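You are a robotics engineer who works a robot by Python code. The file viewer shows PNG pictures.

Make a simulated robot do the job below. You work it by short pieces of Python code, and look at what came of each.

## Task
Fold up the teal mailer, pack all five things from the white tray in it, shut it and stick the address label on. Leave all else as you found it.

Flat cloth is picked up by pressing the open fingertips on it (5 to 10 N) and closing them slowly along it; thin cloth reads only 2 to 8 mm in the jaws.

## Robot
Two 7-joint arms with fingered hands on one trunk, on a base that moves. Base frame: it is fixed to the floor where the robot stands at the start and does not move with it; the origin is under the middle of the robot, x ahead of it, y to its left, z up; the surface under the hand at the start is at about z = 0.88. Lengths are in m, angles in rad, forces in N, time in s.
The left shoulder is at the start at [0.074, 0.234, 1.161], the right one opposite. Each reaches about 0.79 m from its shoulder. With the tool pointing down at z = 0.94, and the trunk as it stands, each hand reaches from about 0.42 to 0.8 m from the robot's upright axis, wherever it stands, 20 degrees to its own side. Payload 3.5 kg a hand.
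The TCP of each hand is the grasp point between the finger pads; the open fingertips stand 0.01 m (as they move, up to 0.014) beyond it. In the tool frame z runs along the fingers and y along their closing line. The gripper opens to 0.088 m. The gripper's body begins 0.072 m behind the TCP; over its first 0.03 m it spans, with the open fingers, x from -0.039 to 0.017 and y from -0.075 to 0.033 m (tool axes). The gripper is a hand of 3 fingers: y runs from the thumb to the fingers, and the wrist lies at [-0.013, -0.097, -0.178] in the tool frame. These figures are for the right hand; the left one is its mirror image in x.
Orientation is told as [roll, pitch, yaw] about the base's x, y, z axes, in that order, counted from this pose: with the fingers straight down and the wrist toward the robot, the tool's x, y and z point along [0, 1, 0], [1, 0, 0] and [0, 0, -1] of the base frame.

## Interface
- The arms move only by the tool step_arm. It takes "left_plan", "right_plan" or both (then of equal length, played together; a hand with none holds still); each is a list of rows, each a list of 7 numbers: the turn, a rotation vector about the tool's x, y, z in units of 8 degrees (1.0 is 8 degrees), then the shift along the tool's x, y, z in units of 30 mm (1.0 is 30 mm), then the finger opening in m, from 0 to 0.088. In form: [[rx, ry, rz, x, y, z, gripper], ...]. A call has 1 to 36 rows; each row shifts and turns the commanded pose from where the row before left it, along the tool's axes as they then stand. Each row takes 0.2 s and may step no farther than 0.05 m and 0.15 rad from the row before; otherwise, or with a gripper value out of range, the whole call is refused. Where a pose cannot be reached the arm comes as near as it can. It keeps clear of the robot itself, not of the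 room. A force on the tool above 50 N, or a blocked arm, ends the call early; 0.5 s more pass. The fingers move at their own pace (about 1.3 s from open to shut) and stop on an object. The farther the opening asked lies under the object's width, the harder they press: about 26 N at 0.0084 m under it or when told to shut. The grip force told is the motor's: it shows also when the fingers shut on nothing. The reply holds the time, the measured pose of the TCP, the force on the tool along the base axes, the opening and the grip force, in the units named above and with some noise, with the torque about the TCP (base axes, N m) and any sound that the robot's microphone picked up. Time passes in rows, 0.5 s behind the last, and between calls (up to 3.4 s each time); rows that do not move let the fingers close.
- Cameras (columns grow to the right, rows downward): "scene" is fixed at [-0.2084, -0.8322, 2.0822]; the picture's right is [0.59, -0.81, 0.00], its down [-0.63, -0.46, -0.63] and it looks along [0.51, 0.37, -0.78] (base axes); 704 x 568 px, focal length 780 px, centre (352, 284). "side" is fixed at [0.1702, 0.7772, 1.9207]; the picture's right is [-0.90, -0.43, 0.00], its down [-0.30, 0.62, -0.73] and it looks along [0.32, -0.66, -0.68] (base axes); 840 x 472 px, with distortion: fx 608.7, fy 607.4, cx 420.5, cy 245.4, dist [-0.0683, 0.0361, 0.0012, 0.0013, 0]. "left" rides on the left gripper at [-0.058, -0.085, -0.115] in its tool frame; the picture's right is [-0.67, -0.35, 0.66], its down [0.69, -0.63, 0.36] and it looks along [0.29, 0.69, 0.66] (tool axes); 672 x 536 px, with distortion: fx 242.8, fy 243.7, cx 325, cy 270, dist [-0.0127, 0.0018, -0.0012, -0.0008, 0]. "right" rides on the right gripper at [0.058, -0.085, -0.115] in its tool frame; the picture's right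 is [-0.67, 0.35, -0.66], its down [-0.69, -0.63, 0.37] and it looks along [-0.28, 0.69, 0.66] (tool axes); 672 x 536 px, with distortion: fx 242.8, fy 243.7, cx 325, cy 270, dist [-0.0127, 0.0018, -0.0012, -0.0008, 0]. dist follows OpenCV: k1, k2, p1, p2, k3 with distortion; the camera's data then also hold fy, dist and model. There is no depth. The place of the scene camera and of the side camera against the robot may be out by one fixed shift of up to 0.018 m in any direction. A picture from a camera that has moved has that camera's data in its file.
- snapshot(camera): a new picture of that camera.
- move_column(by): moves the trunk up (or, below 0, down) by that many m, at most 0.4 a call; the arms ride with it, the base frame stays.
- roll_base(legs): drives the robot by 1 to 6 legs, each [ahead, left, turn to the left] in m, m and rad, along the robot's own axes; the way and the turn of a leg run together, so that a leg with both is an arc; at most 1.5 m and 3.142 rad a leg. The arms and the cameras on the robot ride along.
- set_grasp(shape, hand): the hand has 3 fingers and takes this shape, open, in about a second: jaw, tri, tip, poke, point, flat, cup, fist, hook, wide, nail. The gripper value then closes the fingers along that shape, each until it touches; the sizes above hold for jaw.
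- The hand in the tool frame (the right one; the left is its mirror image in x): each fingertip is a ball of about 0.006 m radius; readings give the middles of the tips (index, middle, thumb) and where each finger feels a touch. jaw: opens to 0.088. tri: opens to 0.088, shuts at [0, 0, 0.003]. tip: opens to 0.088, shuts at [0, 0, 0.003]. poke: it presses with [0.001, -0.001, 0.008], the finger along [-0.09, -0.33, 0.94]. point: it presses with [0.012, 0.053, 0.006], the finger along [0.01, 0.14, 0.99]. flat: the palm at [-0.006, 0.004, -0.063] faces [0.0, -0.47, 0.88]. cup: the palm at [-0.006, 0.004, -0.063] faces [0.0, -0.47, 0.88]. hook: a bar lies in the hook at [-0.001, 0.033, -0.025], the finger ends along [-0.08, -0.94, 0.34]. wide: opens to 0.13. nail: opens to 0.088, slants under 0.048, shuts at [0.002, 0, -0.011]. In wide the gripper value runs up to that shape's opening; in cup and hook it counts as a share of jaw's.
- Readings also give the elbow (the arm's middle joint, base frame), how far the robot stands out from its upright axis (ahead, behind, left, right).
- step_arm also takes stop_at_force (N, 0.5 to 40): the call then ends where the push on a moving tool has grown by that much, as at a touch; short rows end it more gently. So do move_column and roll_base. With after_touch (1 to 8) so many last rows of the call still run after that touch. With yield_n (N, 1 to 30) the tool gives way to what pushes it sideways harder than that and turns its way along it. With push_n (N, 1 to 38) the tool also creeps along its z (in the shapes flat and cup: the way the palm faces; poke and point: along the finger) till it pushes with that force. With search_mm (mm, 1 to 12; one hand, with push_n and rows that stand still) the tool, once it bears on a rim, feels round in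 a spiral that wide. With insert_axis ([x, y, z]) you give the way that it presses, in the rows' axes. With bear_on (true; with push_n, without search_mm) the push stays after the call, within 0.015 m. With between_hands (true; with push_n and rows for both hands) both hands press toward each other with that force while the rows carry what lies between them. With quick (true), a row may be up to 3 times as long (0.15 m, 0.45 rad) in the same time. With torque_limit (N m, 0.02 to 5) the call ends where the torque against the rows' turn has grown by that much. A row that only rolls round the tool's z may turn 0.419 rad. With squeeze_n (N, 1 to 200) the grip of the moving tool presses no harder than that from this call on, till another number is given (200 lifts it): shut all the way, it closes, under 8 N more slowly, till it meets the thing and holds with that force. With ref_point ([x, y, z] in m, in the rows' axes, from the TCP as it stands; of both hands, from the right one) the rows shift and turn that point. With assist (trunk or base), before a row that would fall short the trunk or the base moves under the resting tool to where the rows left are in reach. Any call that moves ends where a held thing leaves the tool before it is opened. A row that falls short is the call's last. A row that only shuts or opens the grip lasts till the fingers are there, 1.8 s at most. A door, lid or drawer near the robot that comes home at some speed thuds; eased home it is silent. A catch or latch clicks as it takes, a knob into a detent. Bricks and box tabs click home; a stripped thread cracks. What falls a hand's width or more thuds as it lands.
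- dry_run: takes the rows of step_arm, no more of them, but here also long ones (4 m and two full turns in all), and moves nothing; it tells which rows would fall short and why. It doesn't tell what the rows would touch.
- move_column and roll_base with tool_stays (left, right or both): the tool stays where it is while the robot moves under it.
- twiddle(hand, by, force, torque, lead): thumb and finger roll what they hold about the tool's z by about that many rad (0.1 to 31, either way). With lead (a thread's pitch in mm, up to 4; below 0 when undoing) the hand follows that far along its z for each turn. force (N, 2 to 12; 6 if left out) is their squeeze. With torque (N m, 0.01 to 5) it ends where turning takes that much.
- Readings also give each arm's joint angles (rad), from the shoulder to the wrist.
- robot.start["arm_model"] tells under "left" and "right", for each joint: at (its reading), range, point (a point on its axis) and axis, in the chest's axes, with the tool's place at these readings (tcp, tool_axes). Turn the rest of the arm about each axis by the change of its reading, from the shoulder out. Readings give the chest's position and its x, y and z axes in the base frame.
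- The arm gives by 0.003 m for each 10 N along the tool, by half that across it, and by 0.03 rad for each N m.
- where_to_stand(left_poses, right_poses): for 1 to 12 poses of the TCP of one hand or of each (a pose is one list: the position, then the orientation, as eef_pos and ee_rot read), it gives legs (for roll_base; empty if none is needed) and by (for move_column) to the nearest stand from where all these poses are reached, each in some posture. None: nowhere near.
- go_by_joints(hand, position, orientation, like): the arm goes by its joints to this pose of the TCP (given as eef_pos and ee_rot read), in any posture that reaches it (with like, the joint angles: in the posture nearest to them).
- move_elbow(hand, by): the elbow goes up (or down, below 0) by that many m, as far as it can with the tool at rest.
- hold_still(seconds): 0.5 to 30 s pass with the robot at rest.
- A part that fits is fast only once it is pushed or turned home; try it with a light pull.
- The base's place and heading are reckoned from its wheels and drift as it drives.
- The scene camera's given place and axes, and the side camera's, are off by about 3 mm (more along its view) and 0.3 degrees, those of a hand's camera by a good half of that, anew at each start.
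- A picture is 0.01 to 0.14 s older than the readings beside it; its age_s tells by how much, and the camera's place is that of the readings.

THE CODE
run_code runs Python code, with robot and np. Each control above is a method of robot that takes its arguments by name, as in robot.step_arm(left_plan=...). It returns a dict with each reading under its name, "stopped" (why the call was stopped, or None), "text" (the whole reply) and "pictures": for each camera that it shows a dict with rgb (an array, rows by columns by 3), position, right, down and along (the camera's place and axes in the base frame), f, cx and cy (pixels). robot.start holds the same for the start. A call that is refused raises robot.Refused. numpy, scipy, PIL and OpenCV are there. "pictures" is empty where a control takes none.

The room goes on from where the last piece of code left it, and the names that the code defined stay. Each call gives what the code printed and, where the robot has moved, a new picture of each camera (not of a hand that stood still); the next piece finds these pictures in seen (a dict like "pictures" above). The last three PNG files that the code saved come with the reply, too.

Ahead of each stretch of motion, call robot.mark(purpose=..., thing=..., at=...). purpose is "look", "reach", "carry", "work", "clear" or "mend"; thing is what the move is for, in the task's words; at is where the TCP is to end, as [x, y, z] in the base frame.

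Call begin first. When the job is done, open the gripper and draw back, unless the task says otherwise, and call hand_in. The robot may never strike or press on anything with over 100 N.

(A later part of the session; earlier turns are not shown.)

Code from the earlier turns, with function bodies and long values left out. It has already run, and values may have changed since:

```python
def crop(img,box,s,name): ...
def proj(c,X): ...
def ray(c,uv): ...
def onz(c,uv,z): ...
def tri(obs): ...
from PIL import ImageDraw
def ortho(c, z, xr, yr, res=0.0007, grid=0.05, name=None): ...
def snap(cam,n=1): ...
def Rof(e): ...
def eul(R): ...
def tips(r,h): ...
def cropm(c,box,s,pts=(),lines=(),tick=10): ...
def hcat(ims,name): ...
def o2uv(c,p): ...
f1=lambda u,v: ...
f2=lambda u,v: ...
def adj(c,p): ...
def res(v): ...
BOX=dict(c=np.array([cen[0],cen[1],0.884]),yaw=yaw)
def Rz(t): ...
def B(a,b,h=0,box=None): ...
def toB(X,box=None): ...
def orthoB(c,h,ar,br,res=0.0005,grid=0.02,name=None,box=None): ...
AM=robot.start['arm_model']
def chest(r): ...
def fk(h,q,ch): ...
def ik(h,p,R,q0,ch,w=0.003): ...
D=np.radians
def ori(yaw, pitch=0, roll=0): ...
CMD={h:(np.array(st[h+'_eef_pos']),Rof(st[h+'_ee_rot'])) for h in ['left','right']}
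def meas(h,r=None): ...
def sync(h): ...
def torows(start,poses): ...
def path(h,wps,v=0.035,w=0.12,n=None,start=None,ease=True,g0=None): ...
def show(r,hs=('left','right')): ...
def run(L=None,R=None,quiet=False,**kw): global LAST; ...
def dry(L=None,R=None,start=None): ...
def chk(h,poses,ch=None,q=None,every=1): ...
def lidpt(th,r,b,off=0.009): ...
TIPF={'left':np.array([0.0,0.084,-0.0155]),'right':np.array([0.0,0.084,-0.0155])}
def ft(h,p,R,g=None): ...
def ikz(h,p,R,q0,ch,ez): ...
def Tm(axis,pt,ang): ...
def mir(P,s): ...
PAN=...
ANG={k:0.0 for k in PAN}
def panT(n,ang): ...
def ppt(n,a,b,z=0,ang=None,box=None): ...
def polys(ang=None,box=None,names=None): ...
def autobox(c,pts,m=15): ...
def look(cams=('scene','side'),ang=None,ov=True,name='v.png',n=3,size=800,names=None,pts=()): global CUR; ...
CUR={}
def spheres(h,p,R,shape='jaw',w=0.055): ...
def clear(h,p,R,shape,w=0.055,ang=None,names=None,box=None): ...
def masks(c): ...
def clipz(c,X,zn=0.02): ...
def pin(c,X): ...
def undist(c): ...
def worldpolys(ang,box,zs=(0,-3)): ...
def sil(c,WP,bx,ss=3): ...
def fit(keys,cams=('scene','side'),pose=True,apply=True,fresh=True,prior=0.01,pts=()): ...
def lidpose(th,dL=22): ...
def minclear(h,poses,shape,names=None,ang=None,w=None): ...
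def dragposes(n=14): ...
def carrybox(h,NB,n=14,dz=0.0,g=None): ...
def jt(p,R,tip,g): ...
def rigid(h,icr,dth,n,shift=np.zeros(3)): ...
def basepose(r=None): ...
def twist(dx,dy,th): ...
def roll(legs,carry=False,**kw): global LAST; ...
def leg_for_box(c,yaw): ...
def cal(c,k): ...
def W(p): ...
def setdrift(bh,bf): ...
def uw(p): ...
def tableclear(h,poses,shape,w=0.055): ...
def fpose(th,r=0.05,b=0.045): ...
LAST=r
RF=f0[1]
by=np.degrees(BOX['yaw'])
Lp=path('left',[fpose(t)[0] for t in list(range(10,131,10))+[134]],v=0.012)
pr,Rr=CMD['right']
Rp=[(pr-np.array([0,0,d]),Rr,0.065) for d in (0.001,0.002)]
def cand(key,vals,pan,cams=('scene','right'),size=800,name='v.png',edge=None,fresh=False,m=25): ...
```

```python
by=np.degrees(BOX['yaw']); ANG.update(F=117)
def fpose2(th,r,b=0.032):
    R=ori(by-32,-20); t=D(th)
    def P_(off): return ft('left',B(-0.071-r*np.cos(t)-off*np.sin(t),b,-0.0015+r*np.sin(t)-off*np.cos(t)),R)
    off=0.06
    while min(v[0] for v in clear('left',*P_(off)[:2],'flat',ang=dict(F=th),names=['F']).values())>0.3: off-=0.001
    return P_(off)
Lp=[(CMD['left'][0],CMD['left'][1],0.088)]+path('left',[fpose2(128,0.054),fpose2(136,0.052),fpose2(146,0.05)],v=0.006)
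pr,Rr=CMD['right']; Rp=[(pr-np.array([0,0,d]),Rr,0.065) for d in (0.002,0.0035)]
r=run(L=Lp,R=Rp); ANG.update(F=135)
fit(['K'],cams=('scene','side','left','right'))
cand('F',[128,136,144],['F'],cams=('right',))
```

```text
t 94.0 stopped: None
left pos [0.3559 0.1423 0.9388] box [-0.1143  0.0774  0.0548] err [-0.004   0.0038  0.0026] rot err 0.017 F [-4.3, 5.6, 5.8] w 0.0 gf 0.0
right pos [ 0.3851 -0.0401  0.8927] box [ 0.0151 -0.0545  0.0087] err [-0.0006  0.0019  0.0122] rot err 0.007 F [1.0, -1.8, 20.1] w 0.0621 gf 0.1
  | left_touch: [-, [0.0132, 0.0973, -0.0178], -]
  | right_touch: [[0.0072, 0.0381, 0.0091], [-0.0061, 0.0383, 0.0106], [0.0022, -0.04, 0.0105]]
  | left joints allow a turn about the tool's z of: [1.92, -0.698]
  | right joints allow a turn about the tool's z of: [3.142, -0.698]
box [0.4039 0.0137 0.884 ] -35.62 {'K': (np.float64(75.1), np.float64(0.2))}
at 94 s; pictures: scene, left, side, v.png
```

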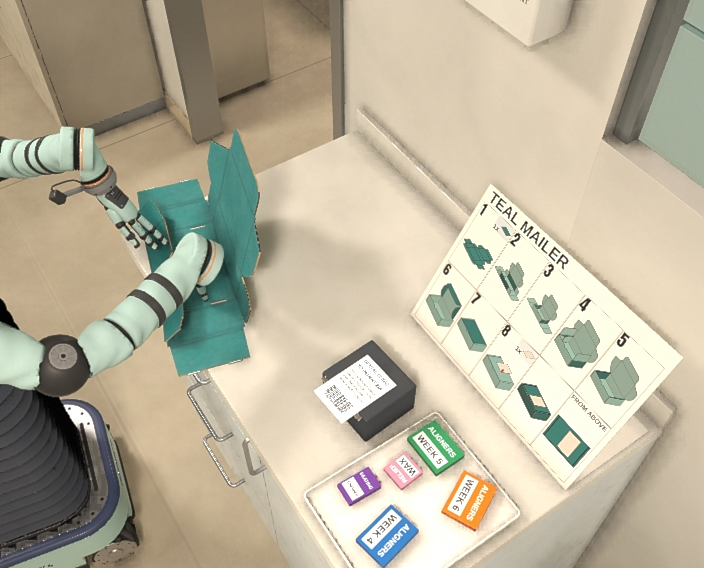

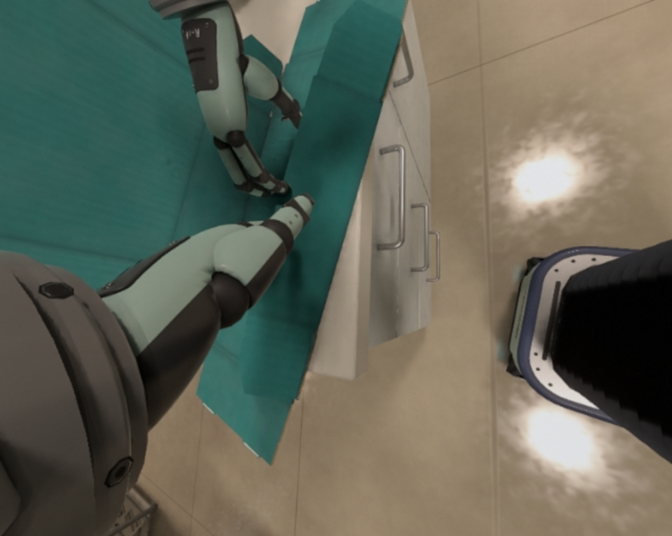

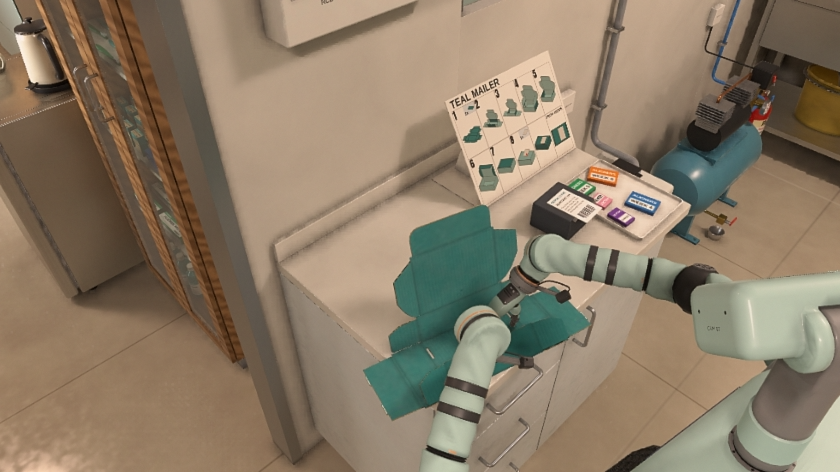

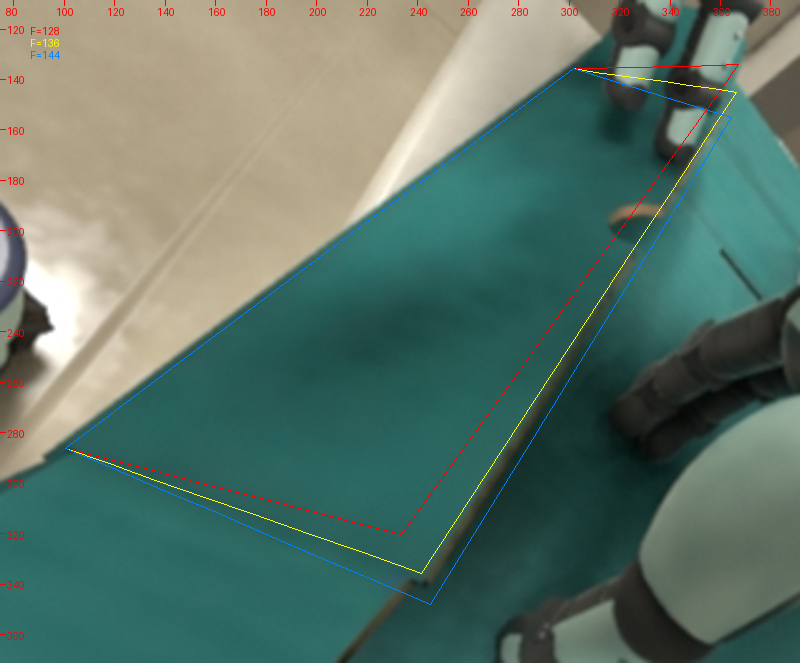

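```python
r=robot.hold_still(seconds=4); LAST=r; print(r['left_mean force'],r['right_mean force'])
by=np.degrees(BOX['yaw'])
def contact(h,shape,pan,ab,ang,R,tip=None,g=0.088,gap=0.3,also=(),off0=0.06):
    """hand pose that just touches the outer face of panel pan at flat coords ab (mm)"""
    tip=TIPF[h] if tip is None else tip; a=dict(ANG); a.update(ang); off=off0
    while off>-0.01:
        p=ppt(pan,ab[0],ab[1],-off*1000,a)-R@tip
        if min(v[0] for v in clear(h,p,R,shape,g,ang=a,names=[pan]+list(also)).values())<=gap: break
        off-=0.001
    return (p,R,g),off,a
def earpose(h,ear,psi,R,r=47,t=30):
    s=1 if ear[2]=='L' else -1; f=-1 if ear[1]=='F' else 1
    return contact(h,'flat',ear,(f*(71+t),s*(105+r)),{ear:psi},R)
ANG.update(F=82)
def RFL(psi): return ori(by+np.interp(psi,[0,90,140],[-62,-85,-100]),np.interp(psi,[0,140],[-22,-22]))
for psi in (0,30,60,90,115,140):
    p,off,a=earpose('left','eFL',psi,RFL(psi)); print(psi,round(off,3),toB(p[0]+p[1]@TIPF['left']),clear('left',*p[:2],'flat',ang=a,names=['eFL','F','oL','iL','dL','eKL']))
def RKL(psi): return ori(by+np.interp(psi,[0,90,140],[-92,-80,-70]),np.interp(psi,[0,140],[-15,-18]))
for psi in (0,30,60,90,115,140):
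    p,off,a=earpose('left','eKL',psi,RKL(psi),r=50,t=28); a['eFL']=80; print(psi,round(off,3),toB(p[0]+p[1]@TIPF['left']),clear('left',*p[:2],'flat',ang=a,names=['eKL','K','oL','dL','eFL','lid']))
q=chk('left',[earpose('left','eFL',psi,RFL(psi))[0] for psi in (0,45,90,140)]+[earpose('left','eKL',psi,RKL(psi),r=50,t=28)[0] for psi in (0,45,90,140)])
```

```text
[-2.97, 3.95, 5.47] [1.87, -0.3, 19.89]
0 0.019 [-0.0925  0.152   0.0258] {'eFL': (-0.1, 18), 'F': (39.6, 18), 'oL': (20.1, 18), 'iL': (33.7, 18), 'dL': (169.1, 18), 'eKL': (148.1, 18)}
30 0.018 [-0.0661  0.154   0.0295] {'eFL': (-0.5, 18), 'F': (41.0, 11), 'oL': (21.9, 18), 'iL': (33.4, 18), 'dL': (143.6, 18), 'eKL': (122.8, 18)}
60 0.016 [-0.042   0.1411  0.0329] {'eFL': (-0.6, 18), 'F': (37.0, 11), 'oL': (25.3, 18), 'iL': (46.3, 18), 'dL': (116.2, 16), 'eKL': (100.6, 18)}
90 0.013 [-0.0286  0.1165  0.0347] {'eFL': (-0.5, 18), 'F': (29.5, 26), 'oL': (27.2, 18), 'iL': (66.3, 11), 'dL': (87.4, 0), 'eKL': (88.6, 18)}
115 0.01 [-0.0294  0.0928  0.0346] {'eFL': (-0.6, 18), 'F': (15.8, 26), 'oL': (33.1, 18), 'iL': (84.0, 9), 'dL': (68.5, 0), 'eKL': (91.6, 18)}
140 0.012 [-0.0373  0.0757  0.0335] {'eFL': (-0.0, 11), 'F': (6.7, 26), 'oL': (40.7, 11), 'iL': (93.6, 26), 'dL': (60.9, 0), 'eKL': (100.8, 15)}
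0 0.022 [0.098  0.155  0.0203] {'eKL': (-0.5, 9), 'K': (45.5, 18), 'oL': (23.2, 11), 'dL': (57.3, 9), 'eFL': (94.5, 26), 'lid': (63.6, 18)}
30 0.016 [0.0662 0.1556 0.0288] {'eKL': (0.3, 11), 'K': (38.1, 18), 'oL': (22.0, 18), 'dL': (48.9, 16), 'eFL': (70.5, 11), 'lid': (58.3, 18)}
60 0.012 [0.0414 0.1391 0.0354] {'eKL': (0.1, 11), 'K': (33.7, 18), 'oL': (28.3, 18), 'dL': (43.4, 16), 'eFL': (41.3, 11), 'lid': (53.2, 18)}
90 0.013 [0.0299 0.1165 0.0384] {'eKL': (0.2, 18), 'K': (33.5, 18), 'oL': (31.3, 18), 'dL': (42.2, 15), 'eFL': (19.3, 26), 'lid': (49.9, 18)}
115 0.016 [0.0285 0.097  0.0388] {'eKL': (0.1, 18), 'K': (33.9, 18), 'oL': (34.2, 18), 'dL': (42.3, 16), 'eFL': (8.0, 26), 'lid': (46.3, 17)}
140 0.018 [0.0349 0.0773 0.0371] {'eKL': (-0.1, 18), 'K': (27.0, 18), 'oL': (42.5, 18), 'dL': (39.2, 15), 'eFL': (20.7, 25), 'lid': (40.5, 16)}
0 err 0.000 0.00 [ 0.56  0.47 -0.31  1.84  1.71 -2.37  0.41] elbow [0.327 0.527 1.005]
1 err 0.000 0.00 [ 0.7   0.41 -0.27  1.57  1.71 -2.37  0.1 ] elbow [0.346 0.485 1.026]
2 err 0.000 0.00 [ 0.85  0.3  -0.28  1.32  1.64 -2.33 -0.16] elbow [0.354 0.433 1.05 ]
3 err 0.000 0.00 [ 0.95  0.21 -0.32  1.17  1.63 -2.33 -0.39] elbow [0.35  0.395 1.064]
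4 err 0.026 0.13 [ 1.34  0.28 -0.45  0.2   1.57 -1.58 -1.21] elbow [0.383 0.354 1.177]
5 err 0.005 0.02 [ 1.4   0.25 -0.42  0.07  1.6  -1.7  -1.09] elbow [0.378 0.341 1.194]
6 err 0.023 0.12 [ 1.42  0.19 -0.42  0.07  1.58 -1.75 -0.89] elbow [0.368 0.325 1.195]
7 err 0.030 0.15 [ 1.44  0.11 -0.44  0.07  1.52 -1.68 -0.65] elbow [0.35  0.305 1.196]
at 98 s; pictures: scene, side
```

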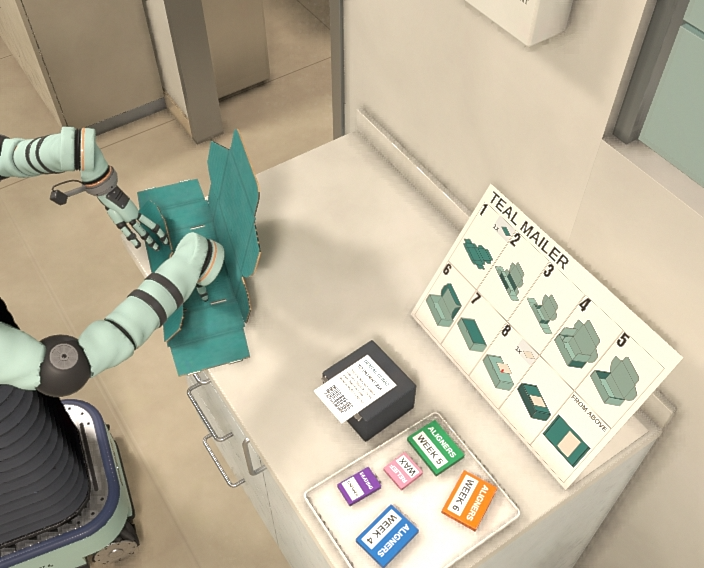

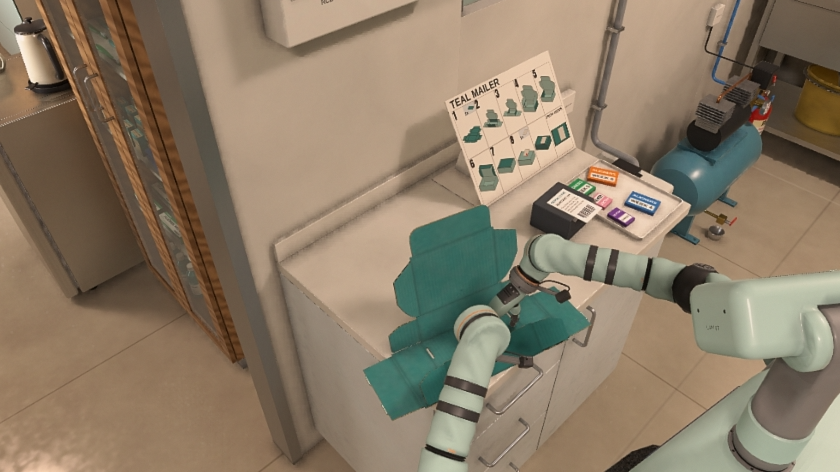

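```python
ANG.update(F=78)
e0,_,_=earpose('left','eFL',-8,RFL(0))
Lp=path('left',[fpose2(118,0.05),fpose2(92,0.046,0.05),ft('left',B(-0.101,0.095,0.03),ori(by-48,-21)),e0],v=0.018)
pr,Rr=CMD['right']; Rp=[(pr+np.array([0,0,d]),Rr,0.065) for d in (0,0,0,0.002,0.004)]
robot.mark(purpose='reach',thing='teal mailer: left front ear',at=[float(x) for x in e0[0]])
r=run(L=Lp,R=Rp)
fit(['K','F'],cams=('scene','side','left','right'))
cand('F',[70,80,90],['F','eFL'],cams=('right','side'))
```

```text
t 101.6 stopped: None
left pos [0.4188 0.2797 0.9256] box [-0.1428  0.2249  0.0416] err [-0.0013  0.0032  0.0016] rot err 0.002 F [0.0, 0.1, -0.8] w 0.0 gf 0.1
right pos [ 0.3854 -0.0406  0.8928] box [ 0.0166 -0.0549  0.0088] err [-0.0003  0.0014  0.0083] rot err 0.005 F [1.9, 1.0, 12.6] w 0.0628 gf 0.3
  | right_touch: [[0.008, 0.0391, 0.0095], [-0.006, 0.0374, 0.0105], [0.0016, -0.0403, 0.0096]]
  | left joints allow a turn about the tool's z of: [1.571, -2.094]
  | right joints allow a turn about the tool's z of: [3.142, -0.698]
box [0.4024 0.0134 0.884 ] -35.25 {'K': (np.float64(74.7), np.float64(0.2)), 'F': (np.float64(83.3), np.float64(0.4))}
at 102 s; pictures: scene, left, side, v.png
```

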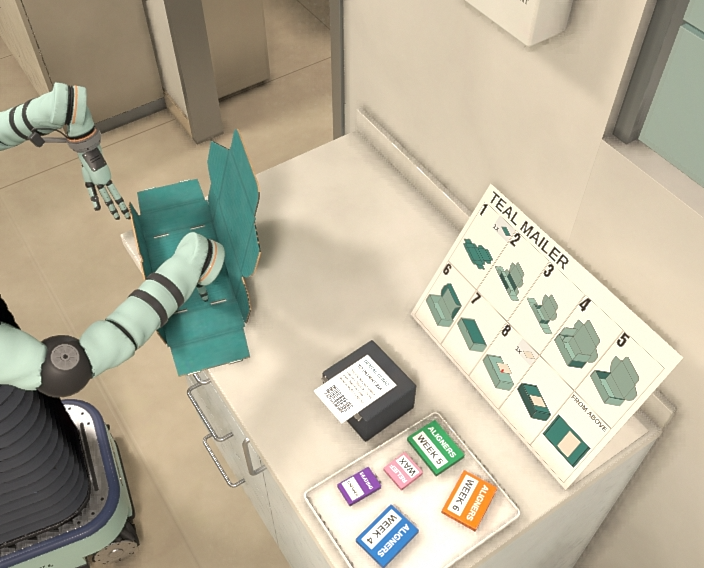

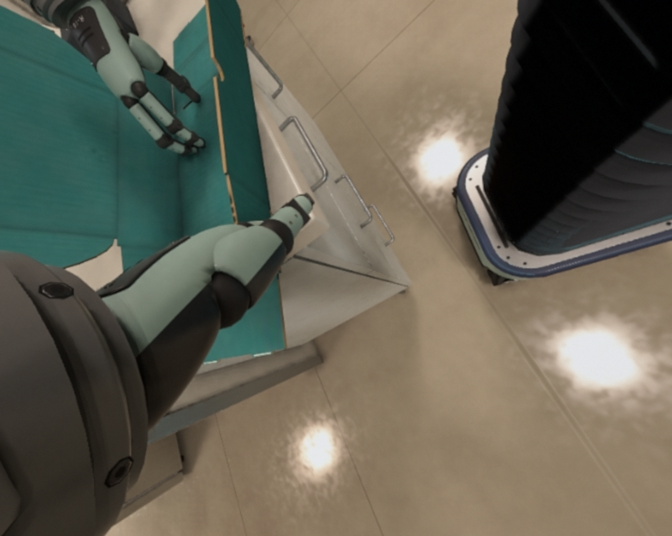

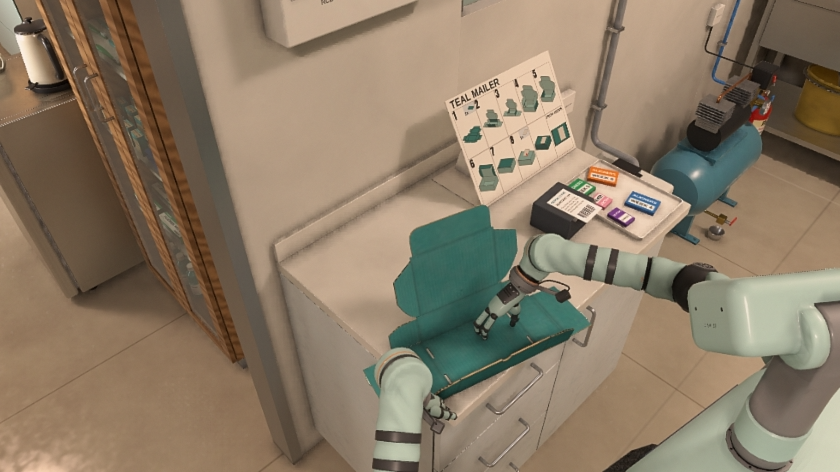

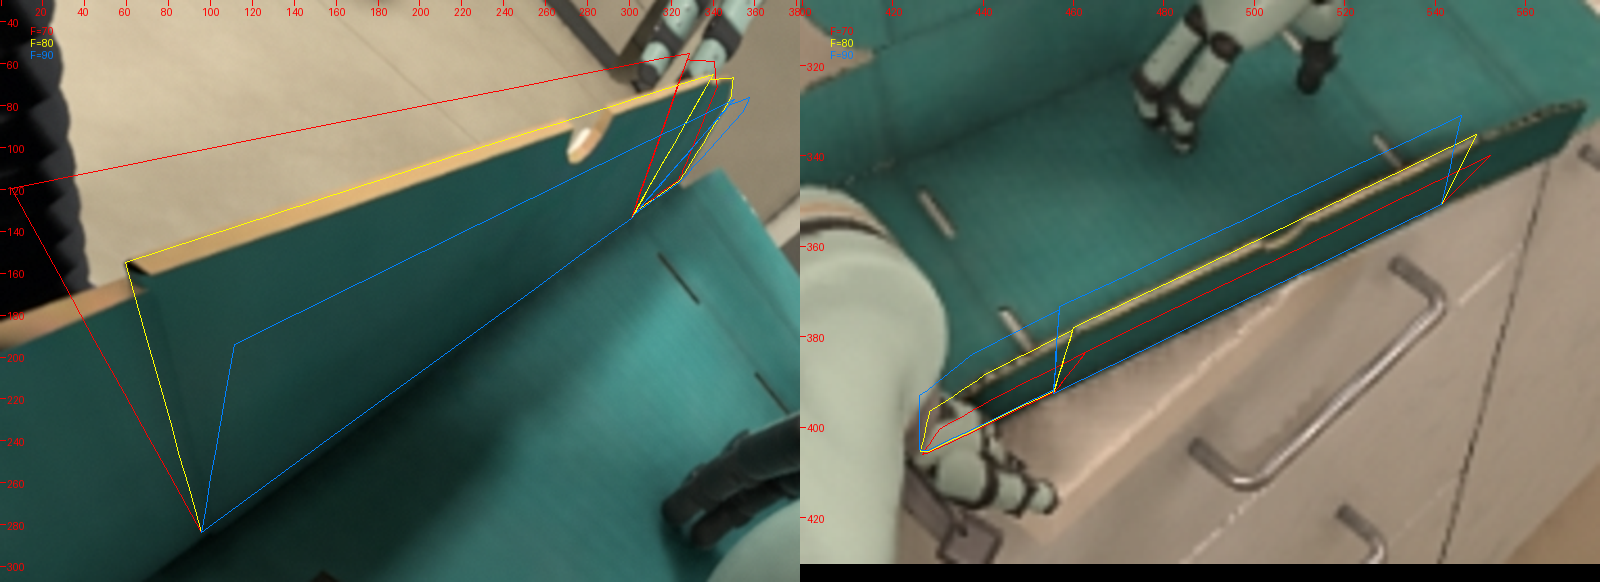

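```python
by=np.degrees(BOX['yaw']); ANG.update(F=81)
def RFL(psi): return ori(by+np.interp(psi,[0,90,140],[-62,-82,-94]),-22)
wp=[]
for psi in list(range(10,131,15))+[140]:
    ANG['F']=np.interp(psi,[0,60,100,140],[83,85,81,76]); wp.append(earpose('left','eFL',psi,RFL(psi),r=46)[0])
Lp=path('left',wp,v=0.012); dry(L=Lp)
robot.mark(purpose='work',thing='teal mailer: fold the left front ear in',at=[float(x) for x in Lp[-1][0]])
r=run(L=Lp); ANG.update(F=76,eFL=135)
fit(['K','F'],cams=('scene','side','right'),pose=False)
cand('eFL',[120,130,140],['eFL'],cams=('right','scene'))
```

```text
every row is in reach
left fingertips at the last pose, as now bent (base frame): [[0.407, 0.112, 0.926], [0.415, 0.092, 0.92], [0.4, 0.142, 0.958]]
t 105.8 stopped: None
left pos [0.4636 0.1672 0.9373] box [-0.0388  0.1609  0.0533] err [-0.0018  0.0024 -0.0005] rot err 0.002 F [1.4, 0.0, 0.5] w 0.0806 gf 0.1
right pos [ 0.3854 -0.0406  0.8928] box [ 0.0173 -0.0539  0.0088] err [-0.0003  0.0014  0.0083] rot err 0.005 F [1.7, -0.7, 12.0] w 0.0631 gf 0.5
  | left_touch: [[-0.0139, 0.0878, -0.0239], -, -]
  | right_touch: [[0.0079, 0.0388, 0.0089], [-0.0064, 0.0376, 0.0099], [0.0016, -0.0406, 0.0095]]
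  | left joints allow a turn about the tool's z of: [1.222, -2.269]
box [0.4024 0.0134 0.884 ] -35.25 {'K': (np.float64(74.7), np.float64(0.2)), 'F': (np.float64(73.1), np.float64(0.2))}
at 106 s; pictures: scene, left, side, v.png
```

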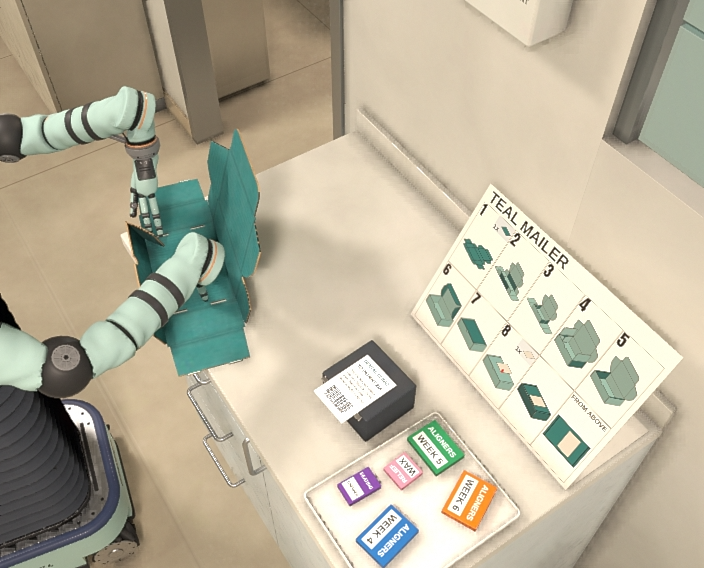

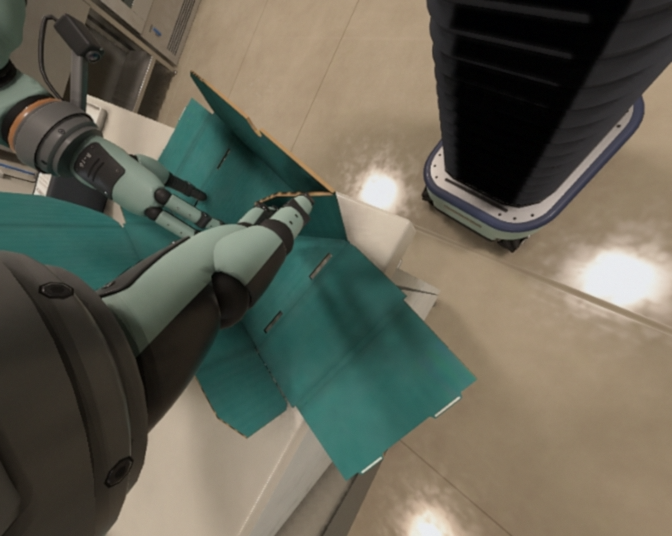

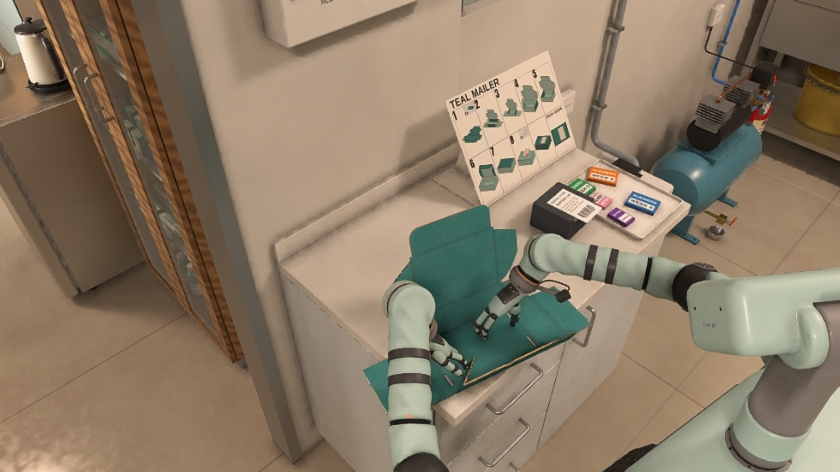

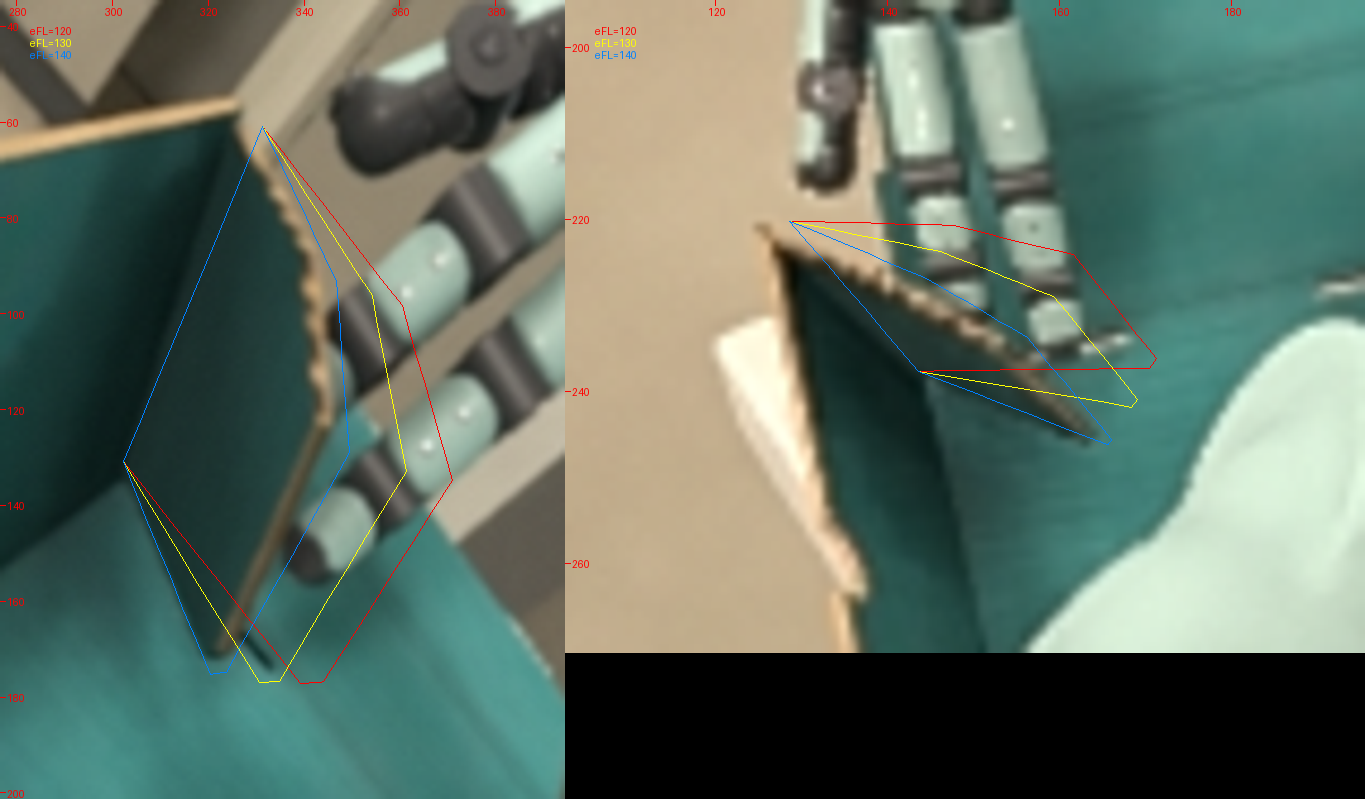

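```python
r=robot.hold_still(seconds=2.5); LAST=r
ANG.update(F=80,eFL=82,K=75)
ch=chest(LAST); q0=np.array(LAST['left_joint angles'])
def wristdist(h,p,R,ch):
    w=p+R@np.array([0.013 if h=='left' else -0.013,-0.097,-0.178]); s=ch[0]+ch[1]@np.array(AM[h]['point'][1]); return np.linalg.norm(w-s)
for yw,pt,rl in [(-75,-15,0),(-65,-15,0),(-80,-15,20),(-70,-15,20),(-70,0,20),(-70,0,0),(-80,-5,35)]:
    R=ori(by+yw,pt,rl); out=[]
    for psi in (-5,45,90,140):
        p,off,a=earpose('left','eKL',psi,R,r=50,t=30); q,e,er=ik('left',p[0],R,q0,ch)
        cl=clear('left',*p[:2],'flat',ang=a,names=['K','oL','iL','dL','eFL','lid','base']); m=min(cl,key=lambda k:cl[k][0])
        out.append('psi%d off%.3f c%s e%.3f q4 %.2f %s %s'%(psi,off,clear('left',*p[:2],'flat',ang=a,names=['eKL'])['eKL'][1],e,q[3],m,cl[m]))
    print(yw,pt,rl); print('   '+'\n   '.join(out))
```

```text
-75 -15 0
   psi-5 off0.059 c26 e0.024 q4 0.20 oL (43.6, 26)
   psi45 off0.015 c11 e0.000 q4 0.92 oL (27.2, 18)
   psi90 off0.012 c18 e0.000 q4 1.13 eFL (17.9, 26)
   psi140 off0.018 c18 e0.000 q4 1.08 eFL (15.4, 26)
-65 -15 0
   psi-5 off0.060 c26 e0.014 q4 0.20 oL (42.5, 26)
   psi45 off0.016 c11 e0.000 q4 1.10 oL (27.0, 18)
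   psi90 off0.010 c18 e0.000 q4 1.28 eFL (10.8, 26)
   psi140 off0.017 c18 e0.000 q4 1.22 eFL (19.1, 25)
-80 -15 20
   psi-5 off0.060 c26 e0.000 q4 0.49 oL (28.7, 26)
   psi45 off0.014 c11 e0.000 q4 1.33 oL (28.6, 11)
   psi90 off0.013 c18 e0.000 q4 1.47 eFL (15.7, 26)
   psi140 off0.018 c18 e0.000 q4 1.42 eFL (1.8, 25)
-70 -15 20
   psi-5 off0.060 c25 e0.000 q4 0.78 oL (27.1, 26)
   psi45 off0.017 c10 e0.000 q4 1.43 oL (28.1, 11)
   psi90 off0.011 c18 e0.000 q4 1.56 eFL (5.5, 26)
   psi140 off0.017 c18 e0.000 q4 1.51 eFL (7.6, 25)
-70 0 20
   psi-5 off0.060 c26 e0.000 q4 0.63 oL (20.3, 26)
   psi45 off0.015 c11 e0.000 q4 1.36 oL (27.5, 11)
   psi90 off0.011 c18 e0.000 q4 1.52 eFL (13.5, 26)
   psi140 off0.017 c18 e0.000 q4 1.49 eFL (-4.7, 25)
-70 0 0
   psi-5 off0.060 c26 e0.019 q4 0.20 oL (34.3, 26)
   psi45 off0.015 c11 e0.000 q4 1.02 oL (28.7, 18)
   psi90 off0.011 c18 e0.000 q4 1.22 eFL (15.7, 26)
   psi140 off0.018 c18 e0.000 q4 1.20 eFL (3.4, 25)
-80 -5 35
   psi-5 off0.058 c26 e0.000 q4 0.83 oL (14.8, 26)
   psi45 off0.013 c11 e0.000 q4 1.46 oL (25.9, 11)
   psi90 off0.013 c18 e0.000 q4 1.59 eFL (21.1, 26)
   psi140 off0.017 c18 e0.000 q4 1.56 eFL (-8.4, 25)
at 108 s; pictures: scene, left, side
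```

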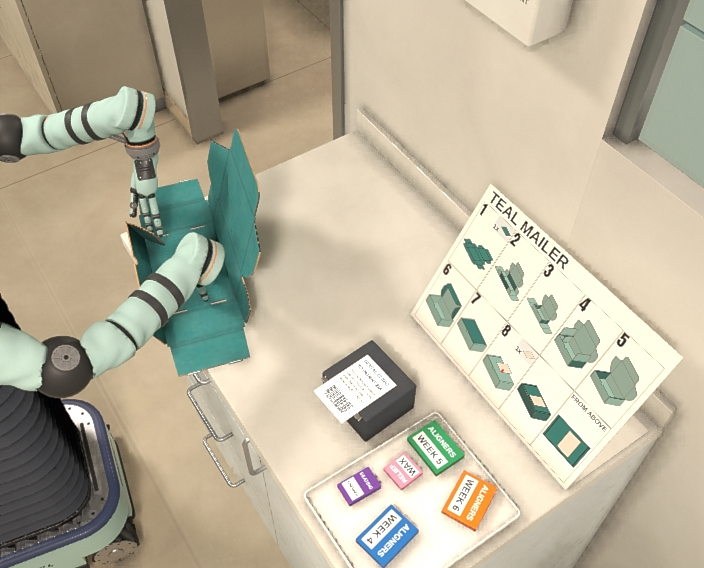

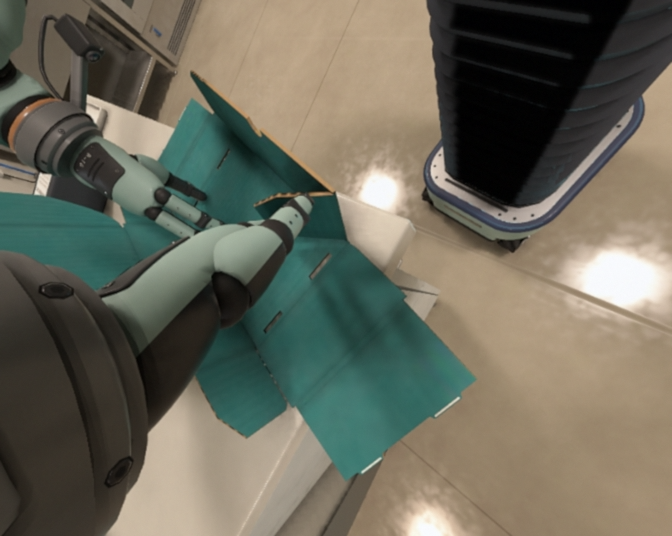

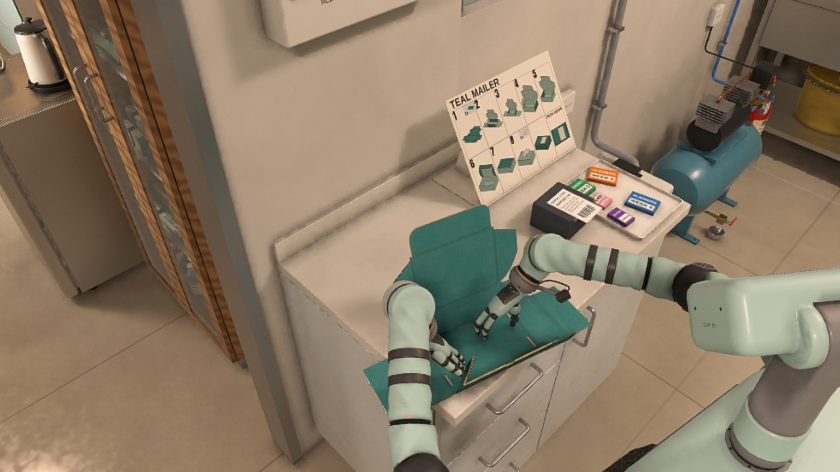

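```python
def RKL(psi,s=1): return ori(by-s*np.interp(psi,[0,60,140],[80,76,68]),np.interp(psi,[0,60,140],[-4,-12,-20]),s*np.interp(psi,[0,60,100],[14,8,0]))
def kpose(h,psi,K=75,extra=0):
    s=1 if h=='left' else -1; ear='eK'+('L' if s==1 else 'R')
    return contact(h,'flat',ear,(71+np.interp(psi,[0,60],[34,30]),s*(105+np.interp(psi,[0,50],[52,46]))),{ear:psi,'K':K},RKL(psi,s),off0=0.03,gap=0.3+extra)
for psi in (0,15,30,60,90,120,140):
    p,off,a=kpose('left',psi); print(psi,round(off,3),toB(p[0]+p[1]@TIPF['left']),clear('left',*p[:2],'flat',ang=a,names=['eKL','K','oL','iL','dL','eFL']),tableclear('left',[p],'flat'))
k0=kpose('left',0,extra=4)[0]; t0=toB(k0[0]+k0[1]@TIPF['left']); print(t0)
ANG['F']=76
rel=[earpose('left','eFL',psi,RFL(psi),r=46)[0] for psi in (115,90,70)]
ANG['F']=80
Lp=path('left',rel+[ft('left',B(0.03,0.178,0.036),ori(by-78,-12,6)),ft('left',B(t0[0]-0.02,0.192,t0[2]+0.002),RKL(0)),ft('left',B(t0[0],0.183,t0[2]),RKL(0)),k0],v=0.02)
print(minclear('left',Lp,'flat',['eKL','dL','iL','oL']),len(Lp))
q=chk('left',Lp,every=5); q=chk('left',[kpose('left',p)[0] for p in range(0,141,20)],q=q,every=3)
```

```text
0 0.027 [0.1044 0.157  0.0247] {'eKL': (-0.1, 9), 'K': (49.0, 11), 'oL': (27.7, 11), 'iL': (34.8, 26), 'dL': (58.8, 11), 'eFL': (90.8, 26)} (np.float64(0.0223), 'sphere', 11, 'row', 0)
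15 0.021 [0.0852 0.1585 0.0289] {'eKL': (0.1, 10), 'K': (44.4, 18), 'oL': (24.0, 11), 'iL': (30.4, 11), 'dL': (52.1, 18), 'eFL': (79.0, 26)} (np.float64(0.0268), 'sphere', 11, 'row', 0)
30 0.017 [0.0689 0.1547 0.0322] {'eKL': (-0.2, 10), 'K': (38.6, 18), 'oL': (27.5, 11), 'iL': (35.1, 11), 'dL': (46.6, 18), 'eFL': (66.1, 26)} (np.float64(0.0305), 'sphere', 11, 'row', 0)
60 0.013 [0.0458 0.138  0.0363] {'eKL': (0.0, 11), 'K': (31.1, 18), 'oL': (30.9, 18), 'iL': (50.0, 11), 'dL': (41.9, 18), 'eFL': (39.1, 26)} (np.float64(0.0339), 'sphere', 18, 'row', 0)
90 0.011 [0.0343 0.1145 0.0394] {'eKL': (-0.6, 18), 'K': (29.1, 18), 'oL': (32.8, 18), 'iL': (69.9, 17), 'dL': (40.3, 17), 'eFL': (14.8, 26)} (np.float64(0.0358), 'sphere', 18, 'row', 0)
120 0.016 [0.0333 0.0946 0.0397] {'eKL': (0.2, 18), 'K': (29.3, 18), 'oL': (35.5, 18), 'iL': (85.0, 16), 'dL': (38.7, 16), 'eFL': (9.4, 26)} (np.float64(0.0354), 'sphere', 18, 'row', 0)
140 0.018 [0.038  0.0804 0.0384] {'eKL': (0.1, 18), 'K': (24.4, 18), 'oL': (41.1, 18), 'iL': (96.1, 16), 'dL': (36.3, 15), 'eFL': (20.5, 26)} (np.float64(0.034), 'sphere', 18, 'row', 0)
[0.1073 0.157  0.024 ]
(2.2, 'eKL', 'sphere', 9, 'row', 15) 16
0 err 0.000 0.00 [ 0.88  0.25 -0.33  1.32  1.67 -2.36 -0.18] elbow [0.35  0.413 1.05 ]
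5 err 0.000 0.00 [ 0.75  0.36 -0.21  1.46  1.62 -2.27 -0.12] elbow [0.349 0.464 1.031]
10 err 0.000 0.00 [ 0.89  0.36 -0.04  0.96  1.42 -1.81 -0.83] elbow [0.372 0.443 1.066]
15 err 0.000 0.00 [ 1.08  0.29 -0.05  0.55  1.34 -1.52 -1.14] elbow [0.382 0.395 1.11 ]
0 err 0.000 0.00 [ 1.06  0.29 -0.05  0.6   1.34 -1.54 -1.11] elbow [0.381 0.399 1.104]
3 err 0.000 0.00 [ 0.85  0.3  -0.15  1.18  1.39 -1.92 -0.48] elbow [0.357 0.433 1.05 ]
6 err 0.000 0.00 [ 0.92  0.24 -0.24  1.16  1.43 -2.1  -0.12] elbow [0.354 0.403 1.062]
7 err 0.000 0.00 [ 0.96  0.2  -0.27  1.13  1.4  -2.1  -0.06] elbow [0.352 0.39  1.068]
at 108 s; pictures: none, as the robot has not moved
```

```python
robot.mark(purpose='reach',thing='teal mailer: left back ear',at=[float(x) for x in k0[0]])
r=run(L=Lp,quiet=True); print(r['stopped'],r['left_ft_force'],'left_touch' in r and r['left_touch'])
fit(['K','F','eFL','eKL'],cams=('scene','side','left','right'),pose=False)
cand('eFL',[70,80,90],['eFL'],cams=('right','scene'))
```

```text
None [-0.4, -0.4, 0.4] False
box [0.4024 0.0134 0.884 ] -35.25 {'K': (np.float64(74.1), np.float64(0.1)), 'F': (np.float64(72.8), np.float64(0.2)), 'eFL': (np.float64(73.6), np.float64(7.8)), 'eKL': (np.float64(4.3), np.float64(3.7))}
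at 112 s; pictures: scene, left, side, v.png
```

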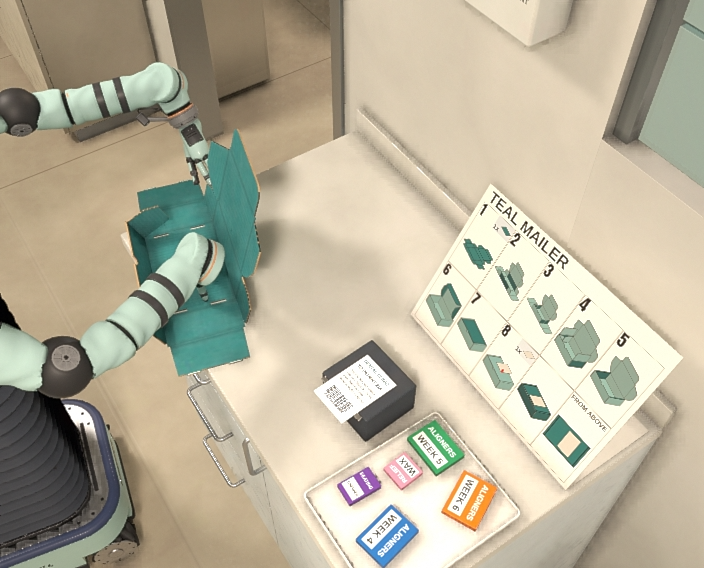

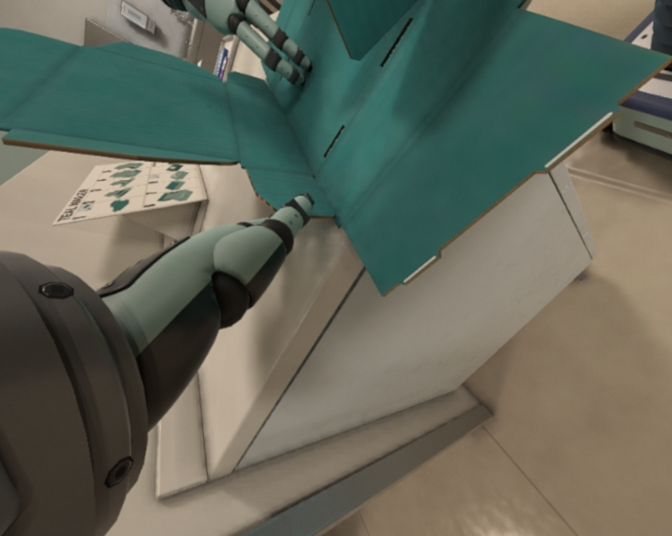

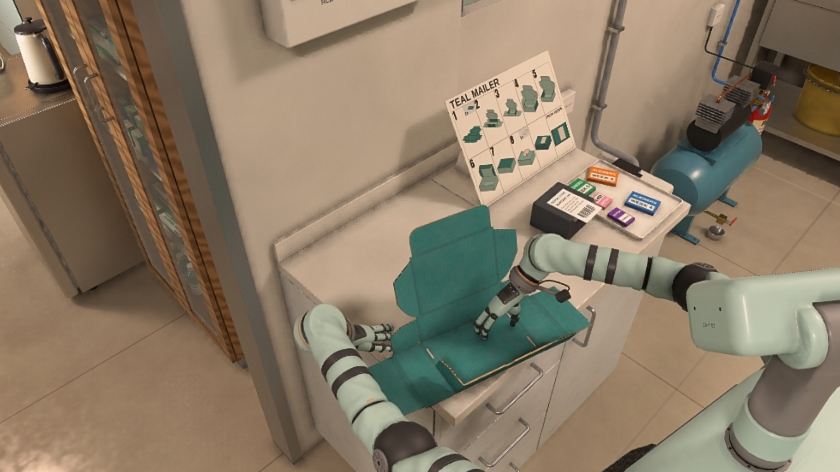

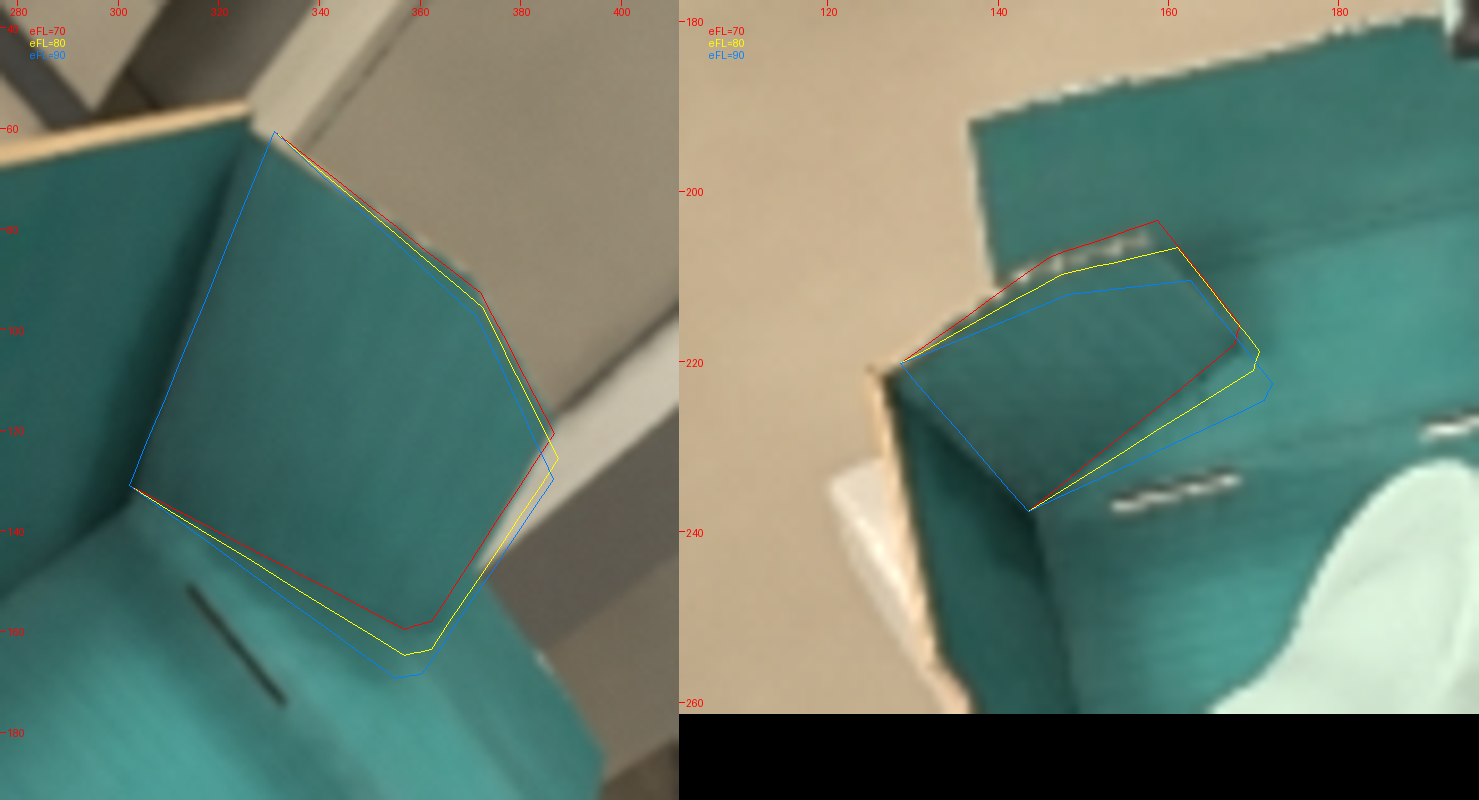

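```python
ANG.update(F=71,eFL=73,eKL=0,K=74)
def kpose(h,psi,K=75,extra=0):
    s=1 if h=='left' else -1; ear='eK'+('L' if s==1 else 'R')
    return contact(h,'flat',ear,(71+np.interp(psi,[0,60,140],[34,32,20]),s*(105+np.interp(psi,[0,50],[52,46]))),{ear:psi,'K':K},RKL(psi,s),off0=0.03,gap=0.3+extra)
wp=[kpose('left',psi,K=np.interp(psi,[0,30,70,110,142],[75,79,79,75,69]))[0] for psi in list(range(12,133,15))+[142]]
Lp=path('left',wp,v=0.012); print(minclear('left',Lp,'flat',['eFL','dL','base','oL','F'])); dry(L=Lp)
robot.mark(purpose='work',thing='teal mailer: fold the left back ear in',at=[float(x) for x in Lp[-1][0]])
r=run(L=Lp); ANG.update(K=68,eKL=135)
fit(['K','F'],cams=('scene','side','right'),pose=False)
cand('eKL',[120,130,140],['eKL'],cams=('right','scene','side'),size=560)
```

```text
(7.8, 'eFL', 'sphere', 26, 'row', 10)
every row is in reach
left fingertips at the last pose, as now bent (base frame): [[0.47, 0.061, 0.922], [0.487, 0.05, 0.916], [0.452, 0.089, 0.953]]
t 115.5 stopped: None
left pos [0.5001 0.1397 0.9317] box [0.0069 0.1595 0.0477] err [0.0005 0.0027 0.0016] rot err 0.006 F [0.7, 0.9, -0.1] w 0.0807 gf 0.1
right pos [ 0.3857 -0.0394  0.8924] box [ 0.0169 -0.0528  0.0084] err [0.     0.0026 0.0079] rot err 0.005 F [1.3, -0.7, 12.4] w 0.0634 gf 0.6
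  | left_touch: [-, [0.0117, 0.0961, -0.018], -]
  | right_touch: [[0.0076, 0.0389, 0.0096], [-0.0063, 0.0375, 0.0103], [0.0012, -0.041, 0.0098]]
  | left joints allow a turn about the tool's z of: [0.698, -2.269]
box [0.4024 0.0134 0.884 ] -35.25 {'K': (np.float64(73.2), np.float64(0.2)), 'F': (np.float64(72.8), np.float64(0.2))}
at 116 s; pictures: scene, left, side, v.png
```

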